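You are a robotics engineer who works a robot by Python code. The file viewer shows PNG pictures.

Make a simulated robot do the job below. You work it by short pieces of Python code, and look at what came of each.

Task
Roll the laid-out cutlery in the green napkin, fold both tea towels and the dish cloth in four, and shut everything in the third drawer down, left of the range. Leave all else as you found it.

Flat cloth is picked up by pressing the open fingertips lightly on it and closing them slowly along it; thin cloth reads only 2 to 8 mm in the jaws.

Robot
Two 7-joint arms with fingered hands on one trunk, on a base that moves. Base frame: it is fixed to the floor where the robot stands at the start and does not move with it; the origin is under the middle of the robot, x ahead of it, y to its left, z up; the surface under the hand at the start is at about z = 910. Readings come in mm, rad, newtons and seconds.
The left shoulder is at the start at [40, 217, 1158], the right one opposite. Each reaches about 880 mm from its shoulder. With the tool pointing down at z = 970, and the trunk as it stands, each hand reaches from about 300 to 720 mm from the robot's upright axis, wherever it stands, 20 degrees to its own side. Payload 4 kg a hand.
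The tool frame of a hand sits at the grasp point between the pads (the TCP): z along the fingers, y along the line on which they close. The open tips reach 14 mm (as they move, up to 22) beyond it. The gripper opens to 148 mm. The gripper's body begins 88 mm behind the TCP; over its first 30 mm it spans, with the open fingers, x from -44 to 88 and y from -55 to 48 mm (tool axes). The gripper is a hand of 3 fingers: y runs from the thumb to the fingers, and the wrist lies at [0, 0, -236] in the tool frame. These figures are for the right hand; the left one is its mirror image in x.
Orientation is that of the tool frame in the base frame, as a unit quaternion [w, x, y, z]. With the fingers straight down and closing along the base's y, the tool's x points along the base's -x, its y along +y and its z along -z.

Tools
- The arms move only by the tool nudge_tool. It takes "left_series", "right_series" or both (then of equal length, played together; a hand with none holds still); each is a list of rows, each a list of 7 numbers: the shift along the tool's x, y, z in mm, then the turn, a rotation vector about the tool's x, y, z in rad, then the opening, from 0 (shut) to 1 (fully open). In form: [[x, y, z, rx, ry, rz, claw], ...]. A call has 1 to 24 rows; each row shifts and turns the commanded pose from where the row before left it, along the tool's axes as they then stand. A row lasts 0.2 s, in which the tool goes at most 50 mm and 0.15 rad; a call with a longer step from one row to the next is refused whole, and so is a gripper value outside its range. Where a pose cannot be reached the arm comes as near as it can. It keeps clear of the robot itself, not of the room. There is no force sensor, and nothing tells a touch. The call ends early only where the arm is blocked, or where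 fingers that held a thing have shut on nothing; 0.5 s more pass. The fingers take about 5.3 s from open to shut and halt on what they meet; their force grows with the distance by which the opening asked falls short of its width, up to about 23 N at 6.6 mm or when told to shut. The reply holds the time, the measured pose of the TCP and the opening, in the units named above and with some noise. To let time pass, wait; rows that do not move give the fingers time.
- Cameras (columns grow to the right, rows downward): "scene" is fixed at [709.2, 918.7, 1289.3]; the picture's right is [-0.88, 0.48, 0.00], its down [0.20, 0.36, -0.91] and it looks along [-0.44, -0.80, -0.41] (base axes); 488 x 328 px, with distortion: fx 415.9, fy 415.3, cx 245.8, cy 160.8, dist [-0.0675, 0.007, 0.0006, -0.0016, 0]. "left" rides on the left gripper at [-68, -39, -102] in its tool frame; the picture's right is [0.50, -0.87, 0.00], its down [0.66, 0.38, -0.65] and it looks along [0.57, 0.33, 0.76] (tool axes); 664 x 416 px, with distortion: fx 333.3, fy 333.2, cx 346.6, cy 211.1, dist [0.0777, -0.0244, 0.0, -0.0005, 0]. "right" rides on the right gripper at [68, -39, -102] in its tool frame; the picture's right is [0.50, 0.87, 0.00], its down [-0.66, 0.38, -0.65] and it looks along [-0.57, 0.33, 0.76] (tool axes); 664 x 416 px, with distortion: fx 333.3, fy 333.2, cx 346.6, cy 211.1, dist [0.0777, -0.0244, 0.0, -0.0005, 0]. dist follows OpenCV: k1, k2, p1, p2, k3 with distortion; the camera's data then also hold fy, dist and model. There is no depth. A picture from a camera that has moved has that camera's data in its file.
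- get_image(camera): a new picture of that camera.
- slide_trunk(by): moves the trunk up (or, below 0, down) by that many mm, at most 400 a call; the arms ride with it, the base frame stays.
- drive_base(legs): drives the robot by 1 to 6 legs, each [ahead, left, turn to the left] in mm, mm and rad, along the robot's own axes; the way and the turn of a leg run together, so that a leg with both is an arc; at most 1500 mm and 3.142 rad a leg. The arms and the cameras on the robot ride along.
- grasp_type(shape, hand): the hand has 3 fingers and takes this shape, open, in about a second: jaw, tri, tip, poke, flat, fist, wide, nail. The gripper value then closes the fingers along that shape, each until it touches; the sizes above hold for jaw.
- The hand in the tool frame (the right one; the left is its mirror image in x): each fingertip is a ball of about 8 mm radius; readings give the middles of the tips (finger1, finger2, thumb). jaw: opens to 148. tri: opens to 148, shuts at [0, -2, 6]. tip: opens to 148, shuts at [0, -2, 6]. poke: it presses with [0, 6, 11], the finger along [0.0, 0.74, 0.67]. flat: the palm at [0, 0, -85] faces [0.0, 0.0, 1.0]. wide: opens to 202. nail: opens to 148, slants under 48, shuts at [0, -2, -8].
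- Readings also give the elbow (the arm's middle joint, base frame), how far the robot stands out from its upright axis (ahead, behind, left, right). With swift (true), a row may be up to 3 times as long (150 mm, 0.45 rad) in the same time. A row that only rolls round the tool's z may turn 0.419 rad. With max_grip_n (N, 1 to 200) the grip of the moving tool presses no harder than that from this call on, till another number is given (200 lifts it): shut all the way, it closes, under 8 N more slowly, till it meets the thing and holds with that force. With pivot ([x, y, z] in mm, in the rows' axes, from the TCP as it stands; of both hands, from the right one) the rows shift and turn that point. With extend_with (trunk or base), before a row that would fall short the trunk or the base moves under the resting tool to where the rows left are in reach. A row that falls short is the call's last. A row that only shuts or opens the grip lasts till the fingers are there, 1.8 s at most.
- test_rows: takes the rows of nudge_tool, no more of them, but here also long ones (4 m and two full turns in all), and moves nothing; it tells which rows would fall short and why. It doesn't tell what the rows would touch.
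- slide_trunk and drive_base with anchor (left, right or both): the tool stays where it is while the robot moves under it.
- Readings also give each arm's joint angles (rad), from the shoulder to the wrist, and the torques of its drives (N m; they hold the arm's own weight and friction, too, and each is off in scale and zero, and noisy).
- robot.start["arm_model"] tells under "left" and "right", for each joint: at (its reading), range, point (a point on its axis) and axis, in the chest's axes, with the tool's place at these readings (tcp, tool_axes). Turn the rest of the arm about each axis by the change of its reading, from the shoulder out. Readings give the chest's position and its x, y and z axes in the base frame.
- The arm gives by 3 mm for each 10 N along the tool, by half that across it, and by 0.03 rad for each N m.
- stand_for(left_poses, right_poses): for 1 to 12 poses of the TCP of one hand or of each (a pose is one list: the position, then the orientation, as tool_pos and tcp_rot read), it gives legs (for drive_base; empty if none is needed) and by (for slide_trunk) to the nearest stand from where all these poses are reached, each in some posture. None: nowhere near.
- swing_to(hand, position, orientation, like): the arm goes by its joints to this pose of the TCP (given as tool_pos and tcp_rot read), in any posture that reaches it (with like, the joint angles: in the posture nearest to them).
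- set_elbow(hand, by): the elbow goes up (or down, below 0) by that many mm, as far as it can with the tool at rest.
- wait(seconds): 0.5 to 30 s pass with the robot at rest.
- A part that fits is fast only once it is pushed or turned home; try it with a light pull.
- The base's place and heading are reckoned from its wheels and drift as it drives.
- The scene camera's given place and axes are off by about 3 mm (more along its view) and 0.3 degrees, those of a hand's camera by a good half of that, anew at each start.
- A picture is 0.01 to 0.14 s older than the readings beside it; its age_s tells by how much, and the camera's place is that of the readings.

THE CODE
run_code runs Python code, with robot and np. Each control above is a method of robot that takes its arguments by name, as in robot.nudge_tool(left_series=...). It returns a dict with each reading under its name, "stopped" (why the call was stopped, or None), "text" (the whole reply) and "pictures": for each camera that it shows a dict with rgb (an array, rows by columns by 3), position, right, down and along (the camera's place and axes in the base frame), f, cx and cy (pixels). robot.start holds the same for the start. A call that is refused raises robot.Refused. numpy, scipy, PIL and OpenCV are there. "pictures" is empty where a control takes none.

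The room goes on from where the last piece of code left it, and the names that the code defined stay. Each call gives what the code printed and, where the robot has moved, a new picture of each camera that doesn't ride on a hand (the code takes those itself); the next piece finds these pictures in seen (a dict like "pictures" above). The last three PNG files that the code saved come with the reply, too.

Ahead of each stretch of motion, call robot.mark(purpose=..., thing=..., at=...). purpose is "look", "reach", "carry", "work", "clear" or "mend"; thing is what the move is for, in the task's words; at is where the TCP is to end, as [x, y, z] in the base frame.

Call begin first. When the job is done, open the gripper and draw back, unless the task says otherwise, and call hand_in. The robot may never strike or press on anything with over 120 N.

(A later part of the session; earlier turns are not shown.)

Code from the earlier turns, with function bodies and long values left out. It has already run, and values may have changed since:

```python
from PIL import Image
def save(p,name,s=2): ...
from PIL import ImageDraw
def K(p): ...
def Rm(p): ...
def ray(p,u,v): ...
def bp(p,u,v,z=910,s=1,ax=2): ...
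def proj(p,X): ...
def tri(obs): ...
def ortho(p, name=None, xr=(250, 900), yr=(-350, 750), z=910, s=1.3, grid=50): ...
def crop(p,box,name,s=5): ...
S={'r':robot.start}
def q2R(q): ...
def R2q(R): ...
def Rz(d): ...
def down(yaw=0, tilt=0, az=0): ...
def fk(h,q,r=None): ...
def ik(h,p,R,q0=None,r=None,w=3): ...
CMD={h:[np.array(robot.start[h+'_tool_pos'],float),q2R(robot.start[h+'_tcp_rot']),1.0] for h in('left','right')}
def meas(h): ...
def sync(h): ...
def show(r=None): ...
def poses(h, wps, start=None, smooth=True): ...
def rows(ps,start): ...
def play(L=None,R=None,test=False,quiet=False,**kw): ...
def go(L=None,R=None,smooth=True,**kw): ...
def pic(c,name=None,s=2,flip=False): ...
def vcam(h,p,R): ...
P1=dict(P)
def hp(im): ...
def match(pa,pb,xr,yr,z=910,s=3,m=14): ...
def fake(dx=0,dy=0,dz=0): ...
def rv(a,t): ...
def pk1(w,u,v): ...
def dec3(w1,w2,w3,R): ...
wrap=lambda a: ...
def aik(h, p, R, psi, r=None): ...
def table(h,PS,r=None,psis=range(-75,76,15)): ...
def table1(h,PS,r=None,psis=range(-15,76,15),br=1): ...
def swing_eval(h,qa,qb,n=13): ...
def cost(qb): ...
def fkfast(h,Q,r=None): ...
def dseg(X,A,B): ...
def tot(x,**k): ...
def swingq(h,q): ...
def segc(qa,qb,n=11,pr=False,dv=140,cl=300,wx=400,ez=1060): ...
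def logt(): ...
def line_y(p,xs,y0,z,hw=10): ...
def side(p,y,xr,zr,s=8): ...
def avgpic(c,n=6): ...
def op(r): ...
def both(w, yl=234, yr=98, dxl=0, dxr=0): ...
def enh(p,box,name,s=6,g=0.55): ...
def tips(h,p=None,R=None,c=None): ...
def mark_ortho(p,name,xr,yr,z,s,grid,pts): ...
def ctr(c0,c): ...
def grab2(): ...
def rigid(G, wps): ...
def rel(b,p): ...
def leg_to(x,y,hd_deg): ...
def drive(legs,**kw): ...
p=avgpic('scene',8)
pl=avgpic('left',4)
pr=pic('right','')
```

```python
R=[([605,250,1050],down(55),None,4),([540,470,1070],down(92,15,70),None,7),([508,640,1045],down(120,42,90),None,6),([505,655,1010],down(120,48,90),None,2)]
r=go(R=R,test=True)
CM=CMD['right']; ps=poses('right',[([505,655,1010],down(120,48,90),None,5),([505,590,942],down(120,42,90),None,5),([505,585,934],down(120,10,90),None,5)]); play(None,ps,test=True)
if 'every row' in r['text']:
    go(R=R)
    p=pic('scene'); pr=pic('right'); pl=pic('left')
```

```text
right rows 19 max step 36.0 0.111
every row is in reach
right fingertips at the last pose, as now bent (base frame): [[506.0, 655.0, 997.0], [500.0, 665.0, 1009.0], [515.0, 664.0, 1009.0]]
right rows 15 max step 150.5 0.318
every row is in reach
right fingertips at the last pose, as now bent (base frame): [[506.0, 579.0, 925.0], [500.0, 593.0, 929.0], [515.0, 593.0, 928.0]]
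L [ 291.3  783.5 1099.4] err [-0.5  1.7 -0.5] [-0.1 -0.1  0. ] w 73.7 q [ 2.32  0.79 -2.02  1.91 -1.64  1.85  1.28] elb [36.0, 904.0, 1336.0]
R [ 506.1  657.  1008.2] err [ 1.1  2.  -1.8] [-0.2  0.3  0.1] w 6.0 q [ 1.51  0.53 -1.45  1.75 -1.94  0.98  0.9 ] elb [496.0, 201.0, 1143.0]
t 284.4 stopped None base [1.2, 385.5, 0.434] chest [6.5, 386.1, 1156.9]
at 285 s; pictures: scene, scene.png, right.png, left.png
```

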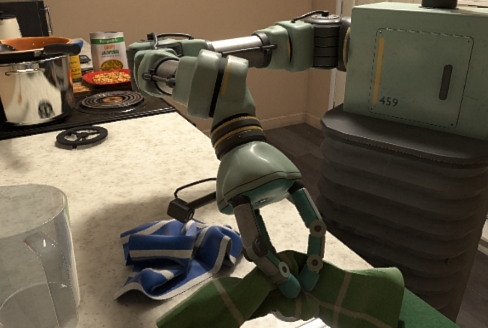

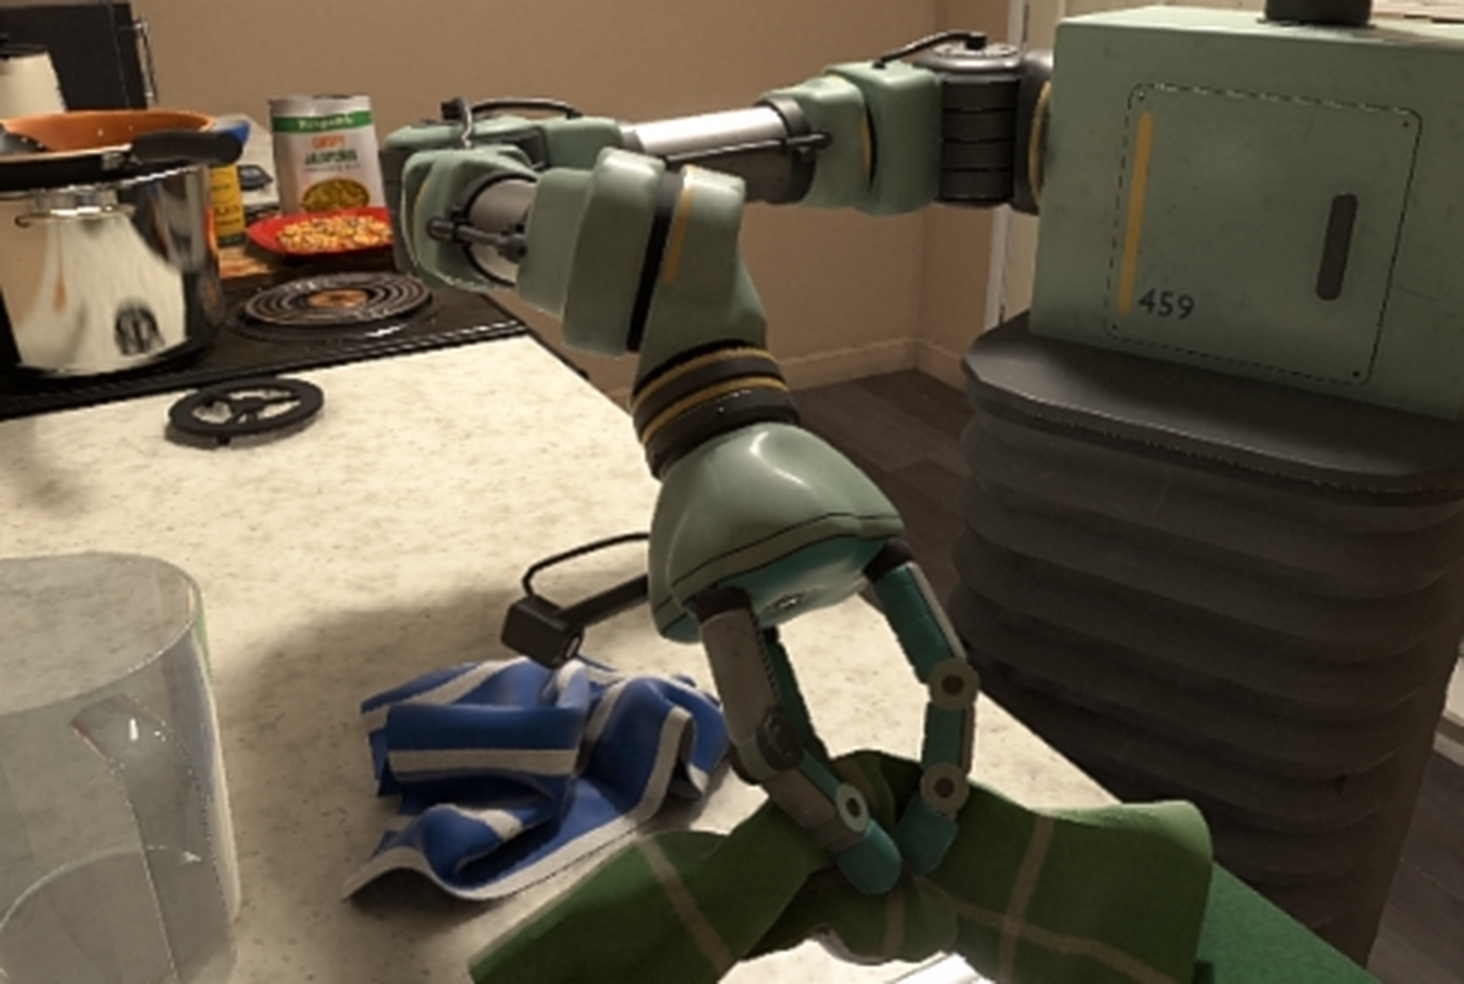

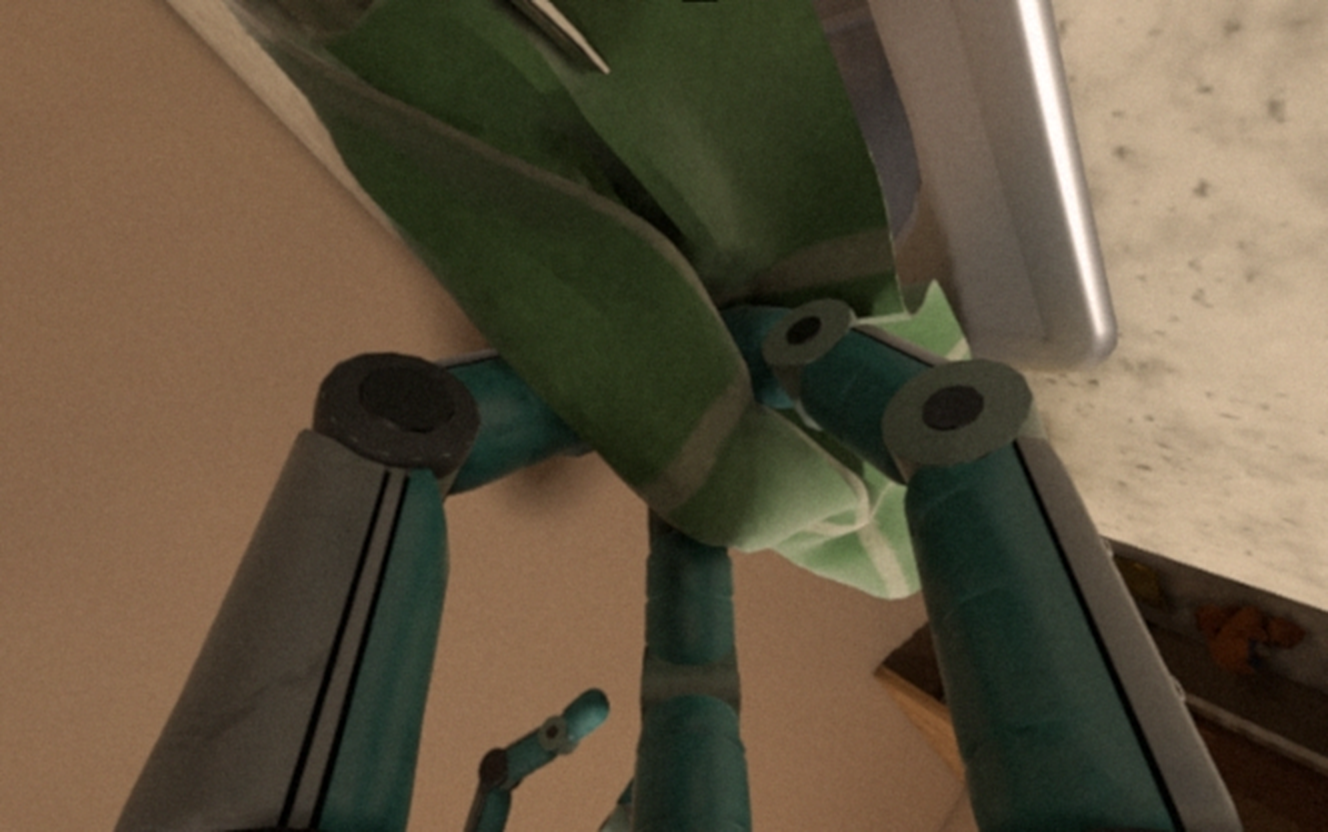

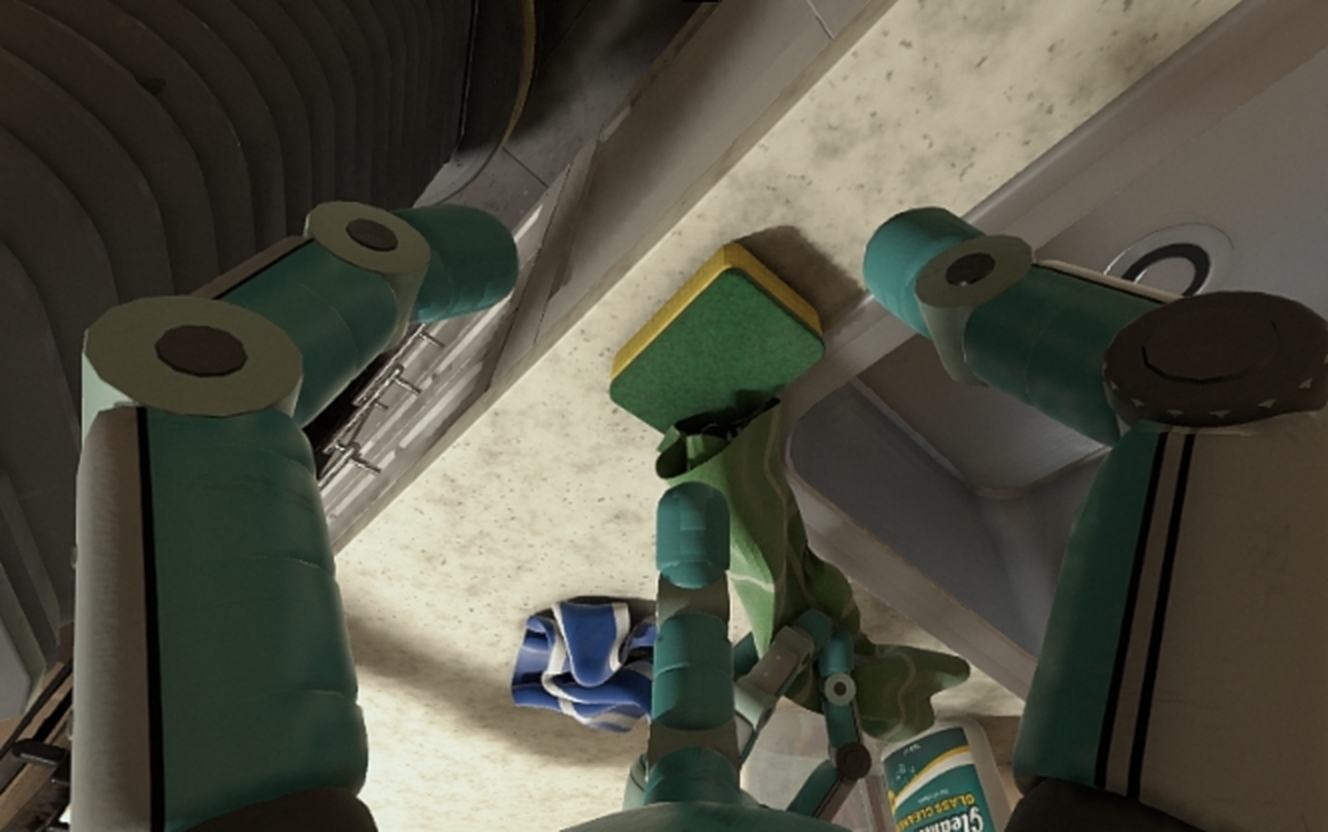

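```python
R=[([505,640,992],None,None,2),([505,598,950],down(120,44,90),None,5),([505,586,936],down(120,20,90),None,3),([505,585,931],down(120,8,90),None,2)]
go(R=R)
robot.mark(purpose='clear',thing='napkin roll',at=[540,560,1010])
go(R=[([505,588,933],down(120,5,90),.45,9),([520,580,1000],down(110,0,90),.5,4)])
p=pic('scene'); pr=pic('right'); pl=pic('left')
```

```text
L [ 291.2  784.  1099.2] err [-0.6  2.2 -0.7] [-0.1 -0.1  0. ] w 73.7 q [ 2.32  0.79 -2.02  1.91 -1.64  1.85  1.28] elb [37.0, 903.0, 1336.0]
R [506.5 587.4 930.4] err [ 1.5  2.4 -0.6] [ 0.  -0.1 -0.2] w 6.2 q [ 1.73  0.32 -1.79  1.53 -1.86  1.5   0.66] elb [486.0, 275.0, 1207.0]
t 287.8 stopped None base [1.2, 385.5, 0.434] chest [6.1, 386.6, 1156.5]
L [ 290.9  783.9 1099.4] err [-0.9  2.1 -0.5] [-0.1 -0.1  0. ] w 73.7 q [ 2.32  0.79 -2.02  1.91 -1.64  1.85  1.28] elb [36.0, 904.0, 1336.0]
R [520.5 583.  998.4] err [ 0.5  3.  -1.6] [ 0.3  0.2 -0. ] w 72.7 q [ 1.88  0.22 -1.84  1.34 -1.77  1.75  0.61] elb [467.0, 304.0, 1259.0]
t 291.1 stopped None base [1.2, 385.5, 0.434] chest [6.1, 386.5, 1156.6]
at 291 s; pictures: scene, scene.png, right.png, left.png
```

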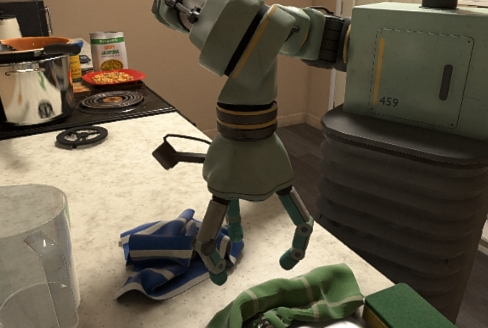

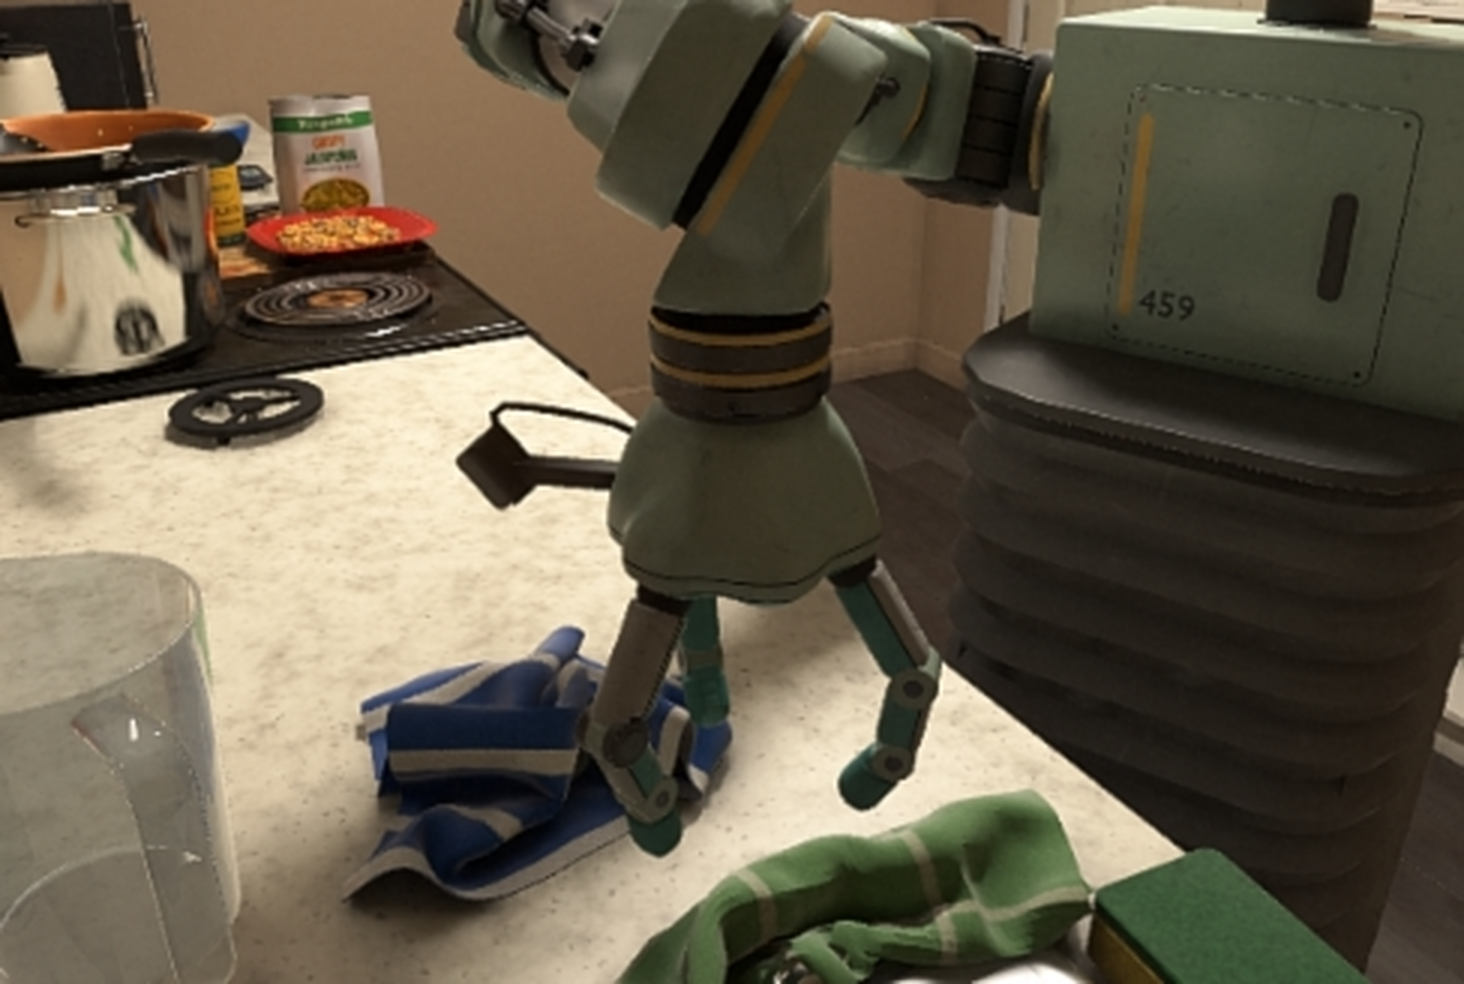

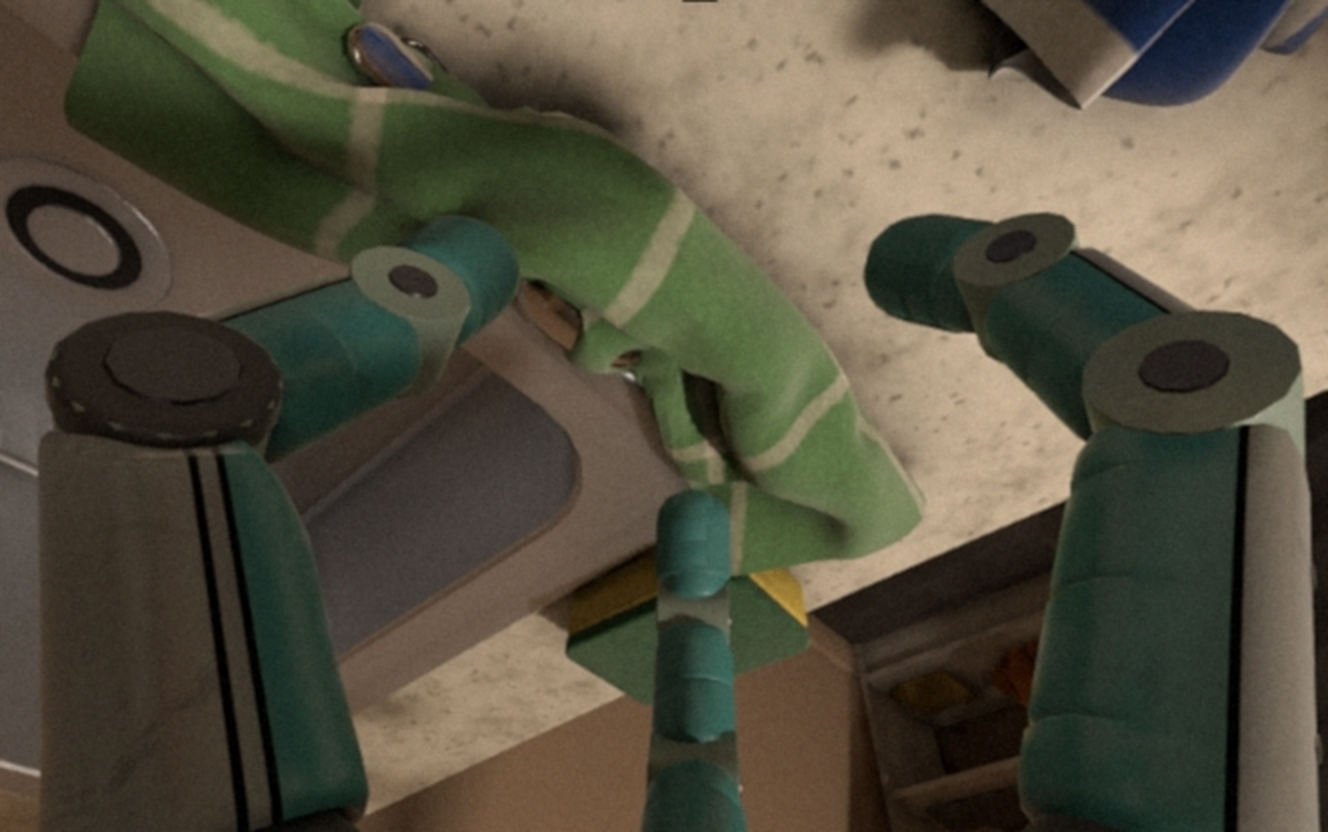

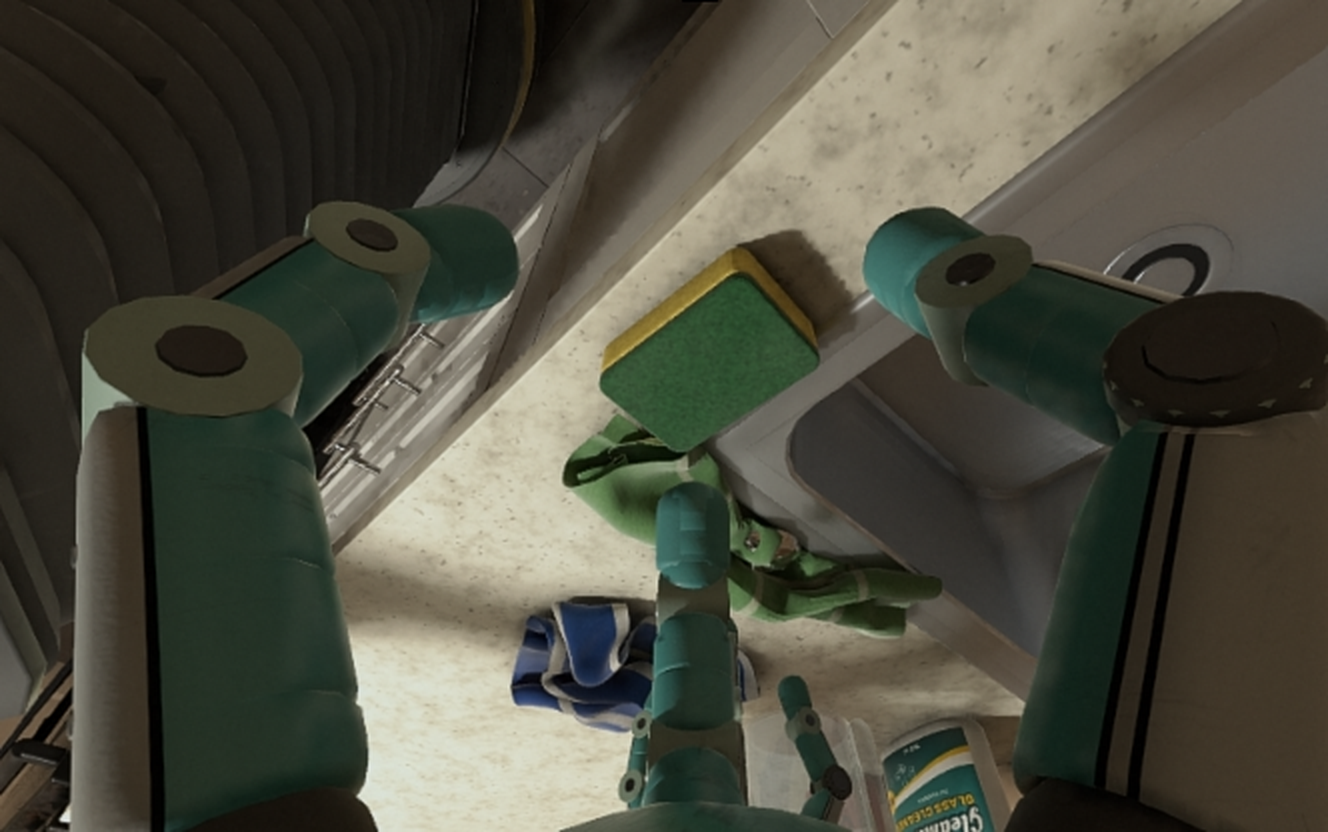

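```python
pr=avgpic('right',8); pl=avgpic('left',8); p=avgpic('scene',8)
enh(pr,(220,100,400,260),'a.png',7,0.6)
enh(pl,(270,195,480,330),'b.png',6,0.6)
ortho(pr,'c.png',xr=(330,700),yr=(500,720),z=925,s=3,grid=20)
```

```text
at 291 s; pictures: a.png, b.png, c.png
```

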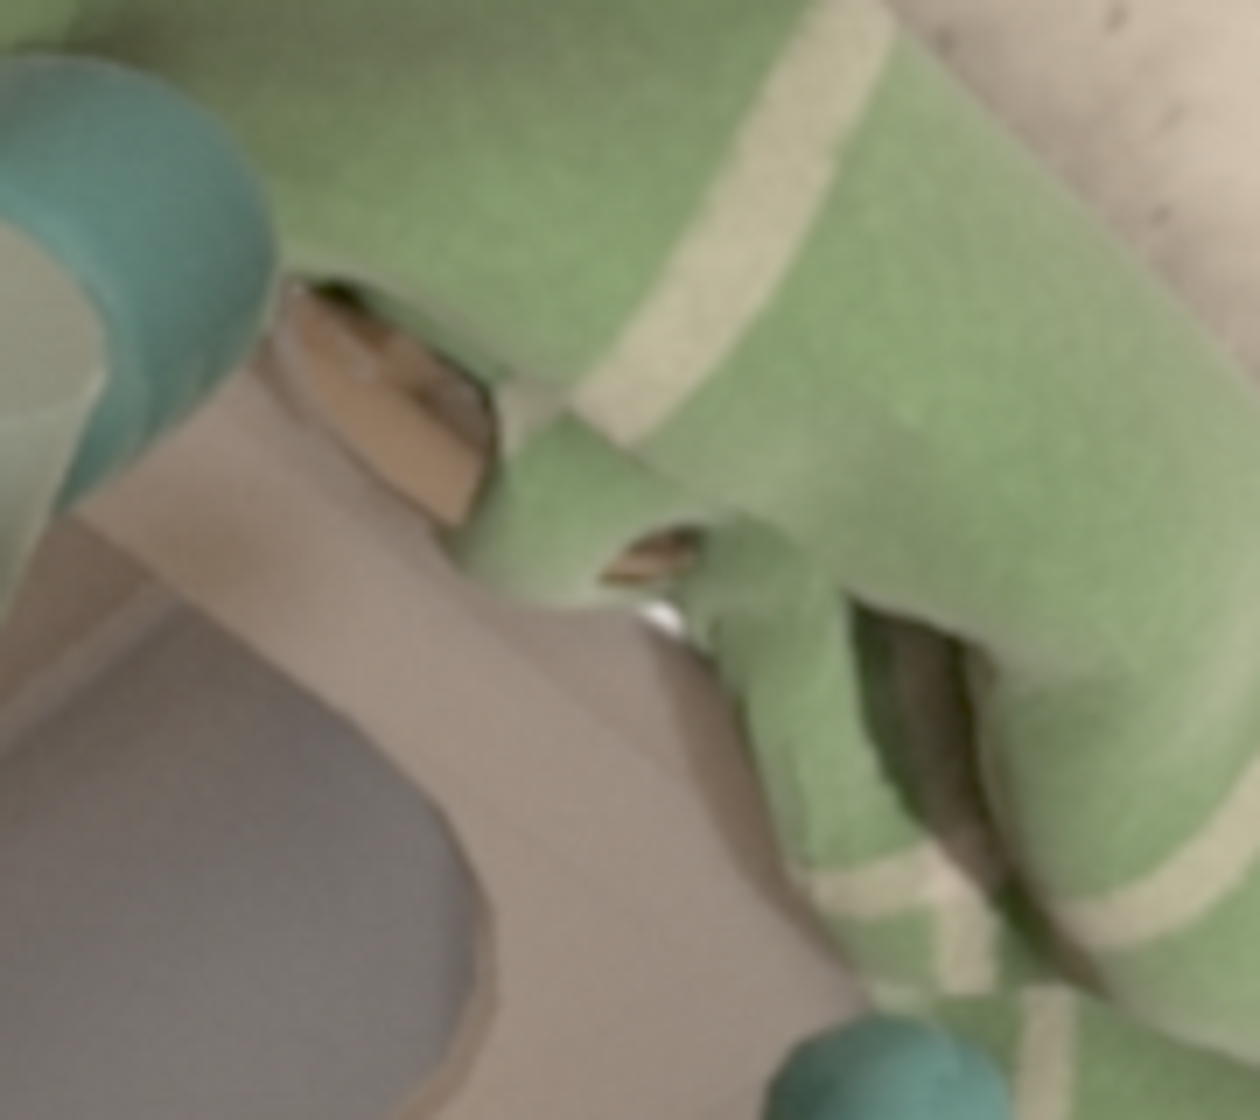

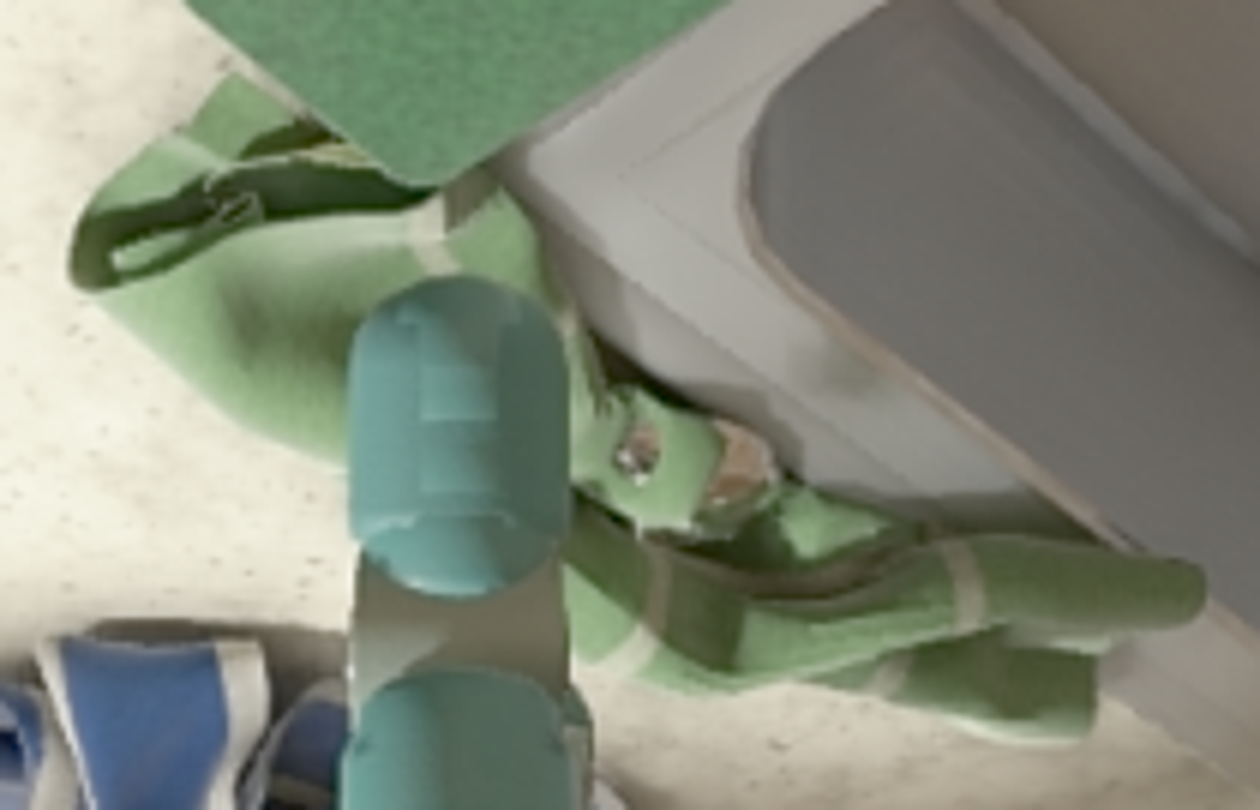

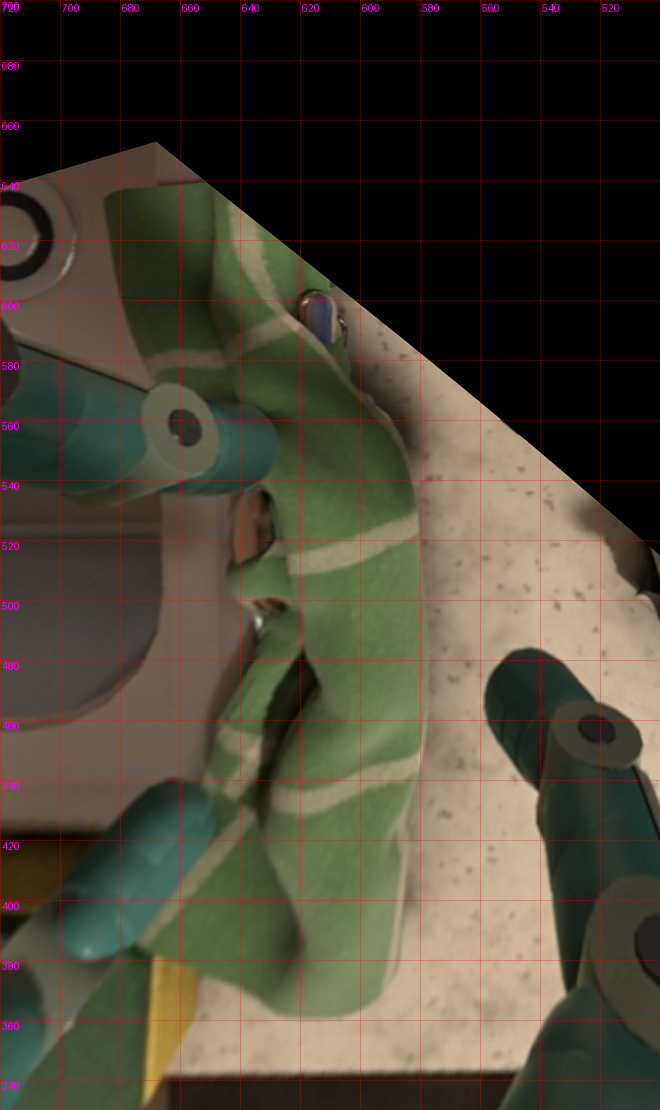

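```python
enh(p,(0,170,130,328),'a.png',7,0.9)
enh(P1['left'],(0,0,220,260),'b.png',4,0.9)
print(P1['left']['position'])
enh(pl,(350,330,520,416),'c.png',7,0.9)
```

```text
[ 345.7  377.8 1225.6]
at 291 s; pictures: a.png, b.png, c.png
```

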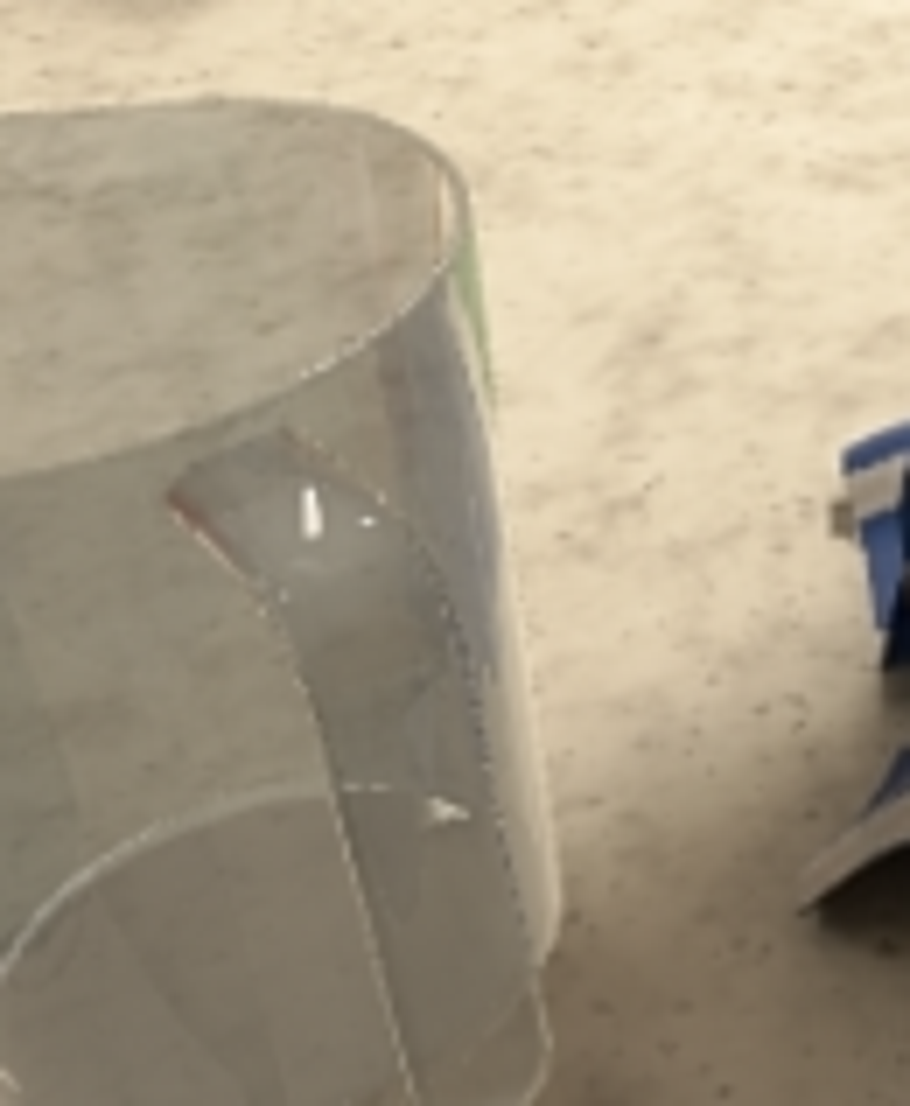

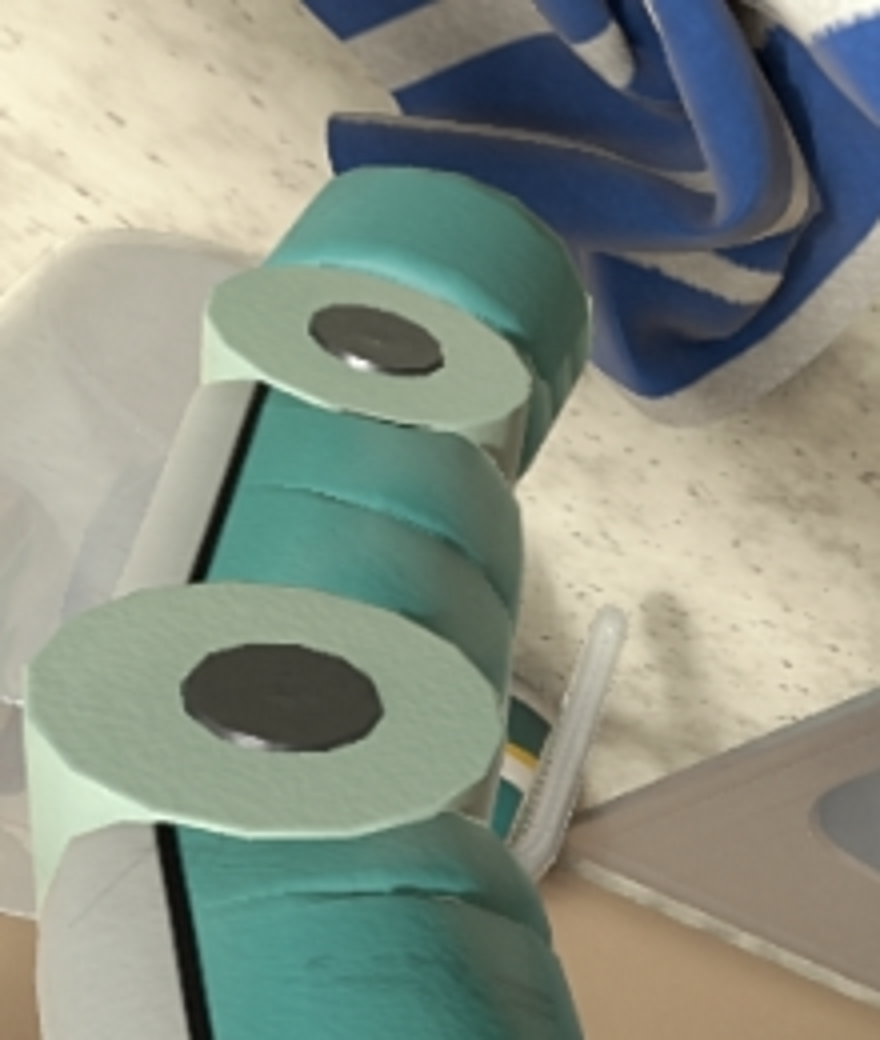

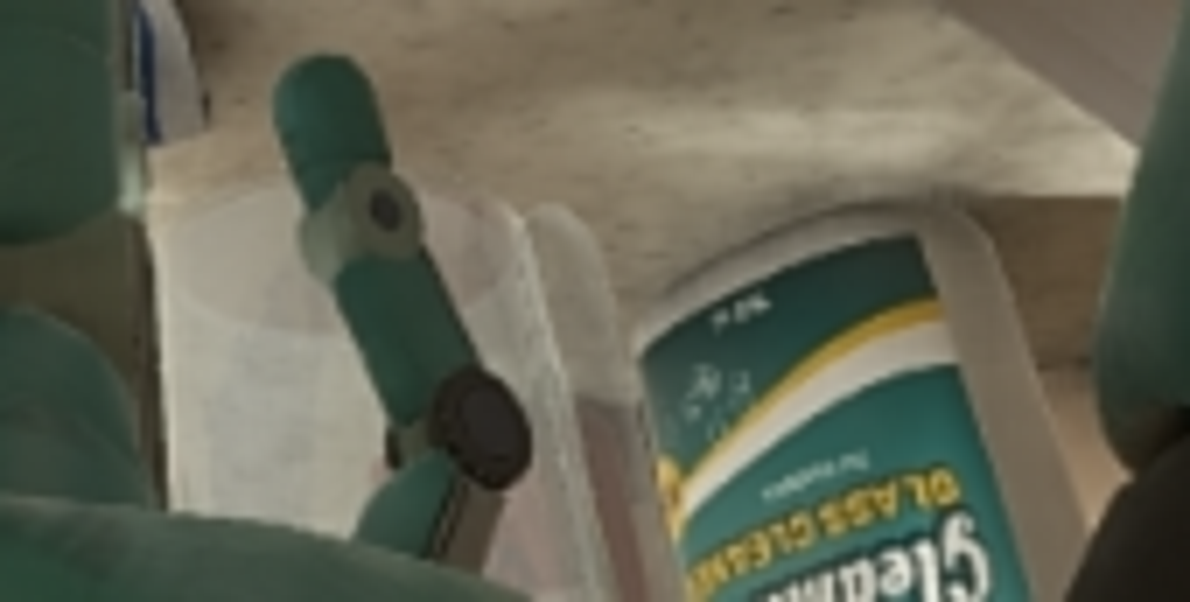

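```python
q=P1['left']
print('handle low',tri([(q,610/4,607/4,1),(pl,350+550/7,330+203/7,1)]), tri([(q,610/4,607/4,1),(p,490/7,170+1110/7,1)]))
print('handle top',tri([(q,555/4,865/4,1),(p,370/7,170+600/7,1)]))
print('jug base near', bp(pl,350+330/7,330+180/7,912,1).round(0), bp(q,130/4,230/4,912,1).round(0))
print('corner far', tri([(p,345/3,898/3,1),(pl,760/2,695/2,1)]))
print('corner near', tri([(q,514/2,118/2,1),(pr,1083/2,107/2,1)]))
enh(p,(100,195,260,315),'a.png',8,0.8)
```

```text
handle low (array([727.99, 543.74, 934.43]), [1.1, 1.1]) (array([718.55, 540.49, 941.73]), [1.2, 1.2])
handle top (array([ 713.93,  545.73, 1037.02]), [4.4, 4.4])
jug base near [719. 487. 912.] [731. 413. 912.]
corner far (array([660.97, 495.73, 921.38]), [0.3, 0.3])
corner near (array([503.27, 499.78, 962.21]), [2.7, 2.7])
at 291 s; pictures: a.png
```

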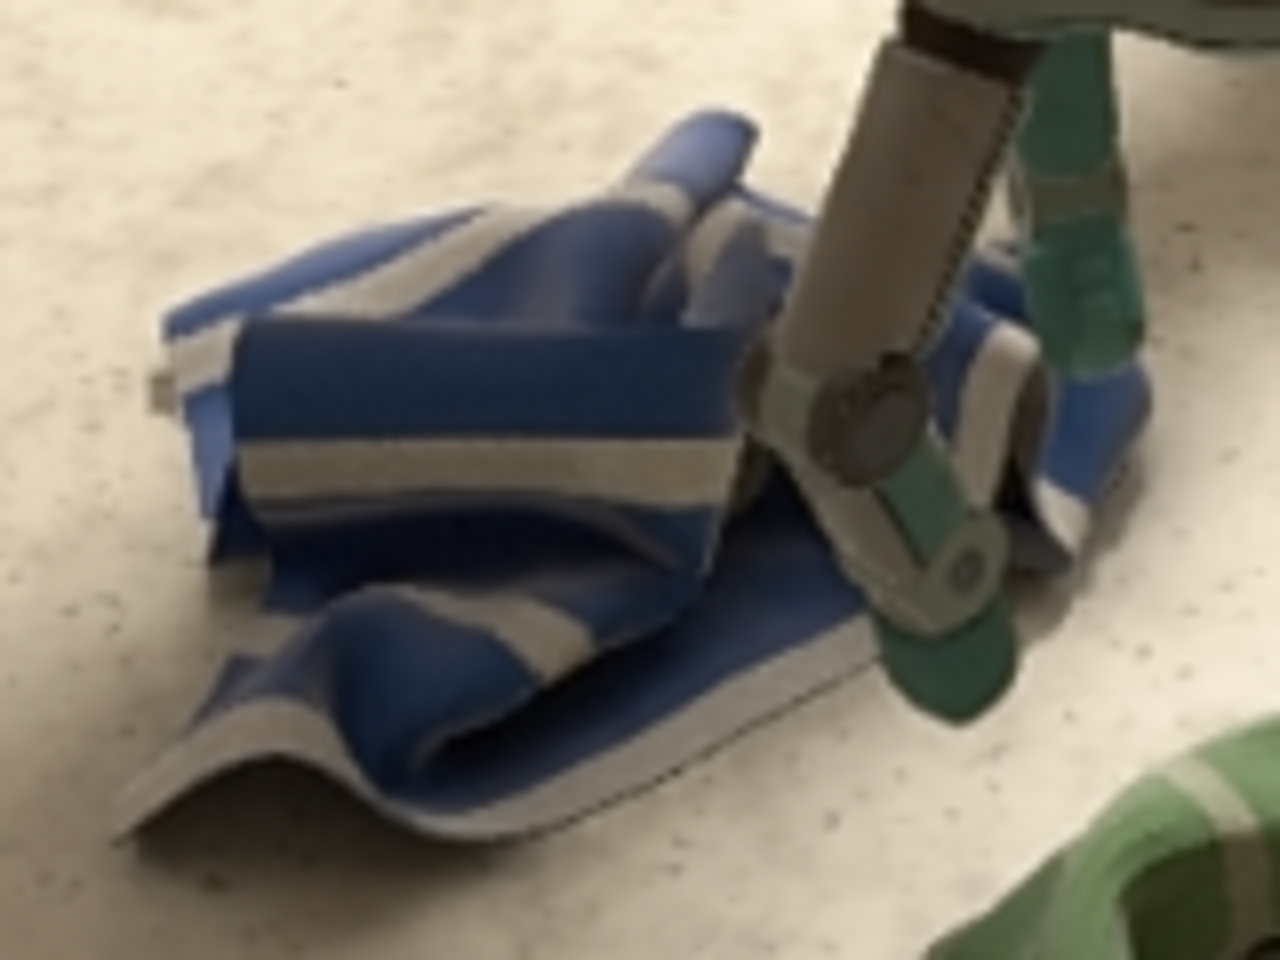

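```python
robot.mark(purpose='mend',thing='napkin roll',at=[630,640,995])
drive([leg_to(0,452,24.8)])
L=[([340,720,1050],down(172),.5,5),([372,618,995],down(180),.5,6)]
R=[([565,645,1005],down(55),.6,7),([625,642,995],down(0),.72,7)]
r=go(L=L,R=R,test=True)
```

```text
L [ 290.4  848.4 1100.3] err [0. 0. 0.] [0. 0. 0.] w 73.7 q [ 2.32  0.79 -2.02  1.91 -1.64  1.85  1.28] elb [36.0, 971.0, 1336.0]
R [520.2 647.1 999.2] err [0. 0. 0.] [0. 0. 0.] w 73.2 q [ 1.88  0.22 -1.84  1.34 -1.77  1.75  0.61] elb [465.0, 371.0, 1260.0]
t 293.1 stopped None base [-0.4, 452.1, 0.432] chest [4.7, 452.8, 1156.6]
left rows 14 max step 33.0 0.025
right rows 14 max step 9.8 0.137
every row is in reach
left fingertips at the last pose, as now bent (base frame): [[334.0, 596.0, 988.0], [412.0, 597.0, 988.0], [373.0, 664.0, 988.0]]
right fingertips at the last pose, as now bent (base frame): [[586.0, 665.0, 989.0], [664.0, 664.0, 989.0], [625.0, 598.0, 989.0]]
at 293 s; pictures: scene
```

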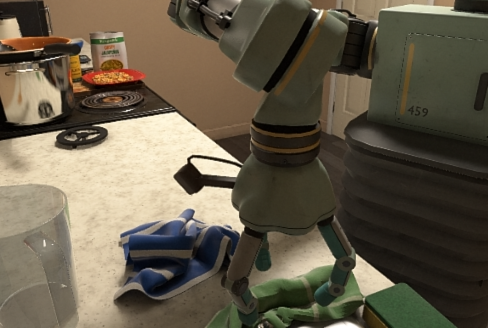

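```python
go(L=L,R=R)
pr=pic('right'); pl=pic('left')
I1=ortho(pr,None,xr=(330,700),yr=(520,720),z=925,s=3); I2=ortho(pl,None,xr=(330,700),yr=(520,720),z=925,s=3)
def ortho2(ps,name,xr,yr,z,s,grid=20,pts=(),g=0.7):
    Is=[]
    for q in ps:
        q2=dict(q); q2['rgb']=((np.asarray(q['rgb'])/255.)**g*255)
        I=ortho(q2,'tmp_.jpg',xr=xr,yr=yr,z=z,s=s,grid=grid); d=ImageDraw.Draw(I)
        for t in pts:
            u=(yr[1]-t[1])*s; v=(xr[1]-t[0])*s; d.ellipse([u-8*s,v-8*s,u+8*s,v+8*s],outline=(255,255,0))
        Is.append(np.asarray(I))
    ax=1 if Is[0].shape[0]>Is[0].shape[1] else 0
    Image.fromarray(np.concatenate(Is,ax)).save(name)
ortho2([pl,pr],'a.png',(320,700),(520,730),925,3,pts=list(tips('left'))+list(tips('right')))
```

```text
L [372.3 618.3 994.9] err [ 0.3  0.3 -0.1] [-0.  -0.3 -0.3] w 73.7 q [ 1.99  0.22 -1.82  1.9  -1.69  1.55  2.26] elb [228.0, 851.0, 1297.0]
R [625.3 642.1 995.6] err [0.3 0.1 0.6] [-0.2 -0.1 -0.1] w 104.4 q [ 1.79  0.11 -1.85  0.77 -1.85  1.89  2.03] elb [458.0, 412.0, 1229.0]
t 297.3 stopped None base [-0.4, 452.0, 0.432] chest [6.0, 452.9, 1156.5]
at 297 s; pictures: scene, right.png, left.png, a.png
```

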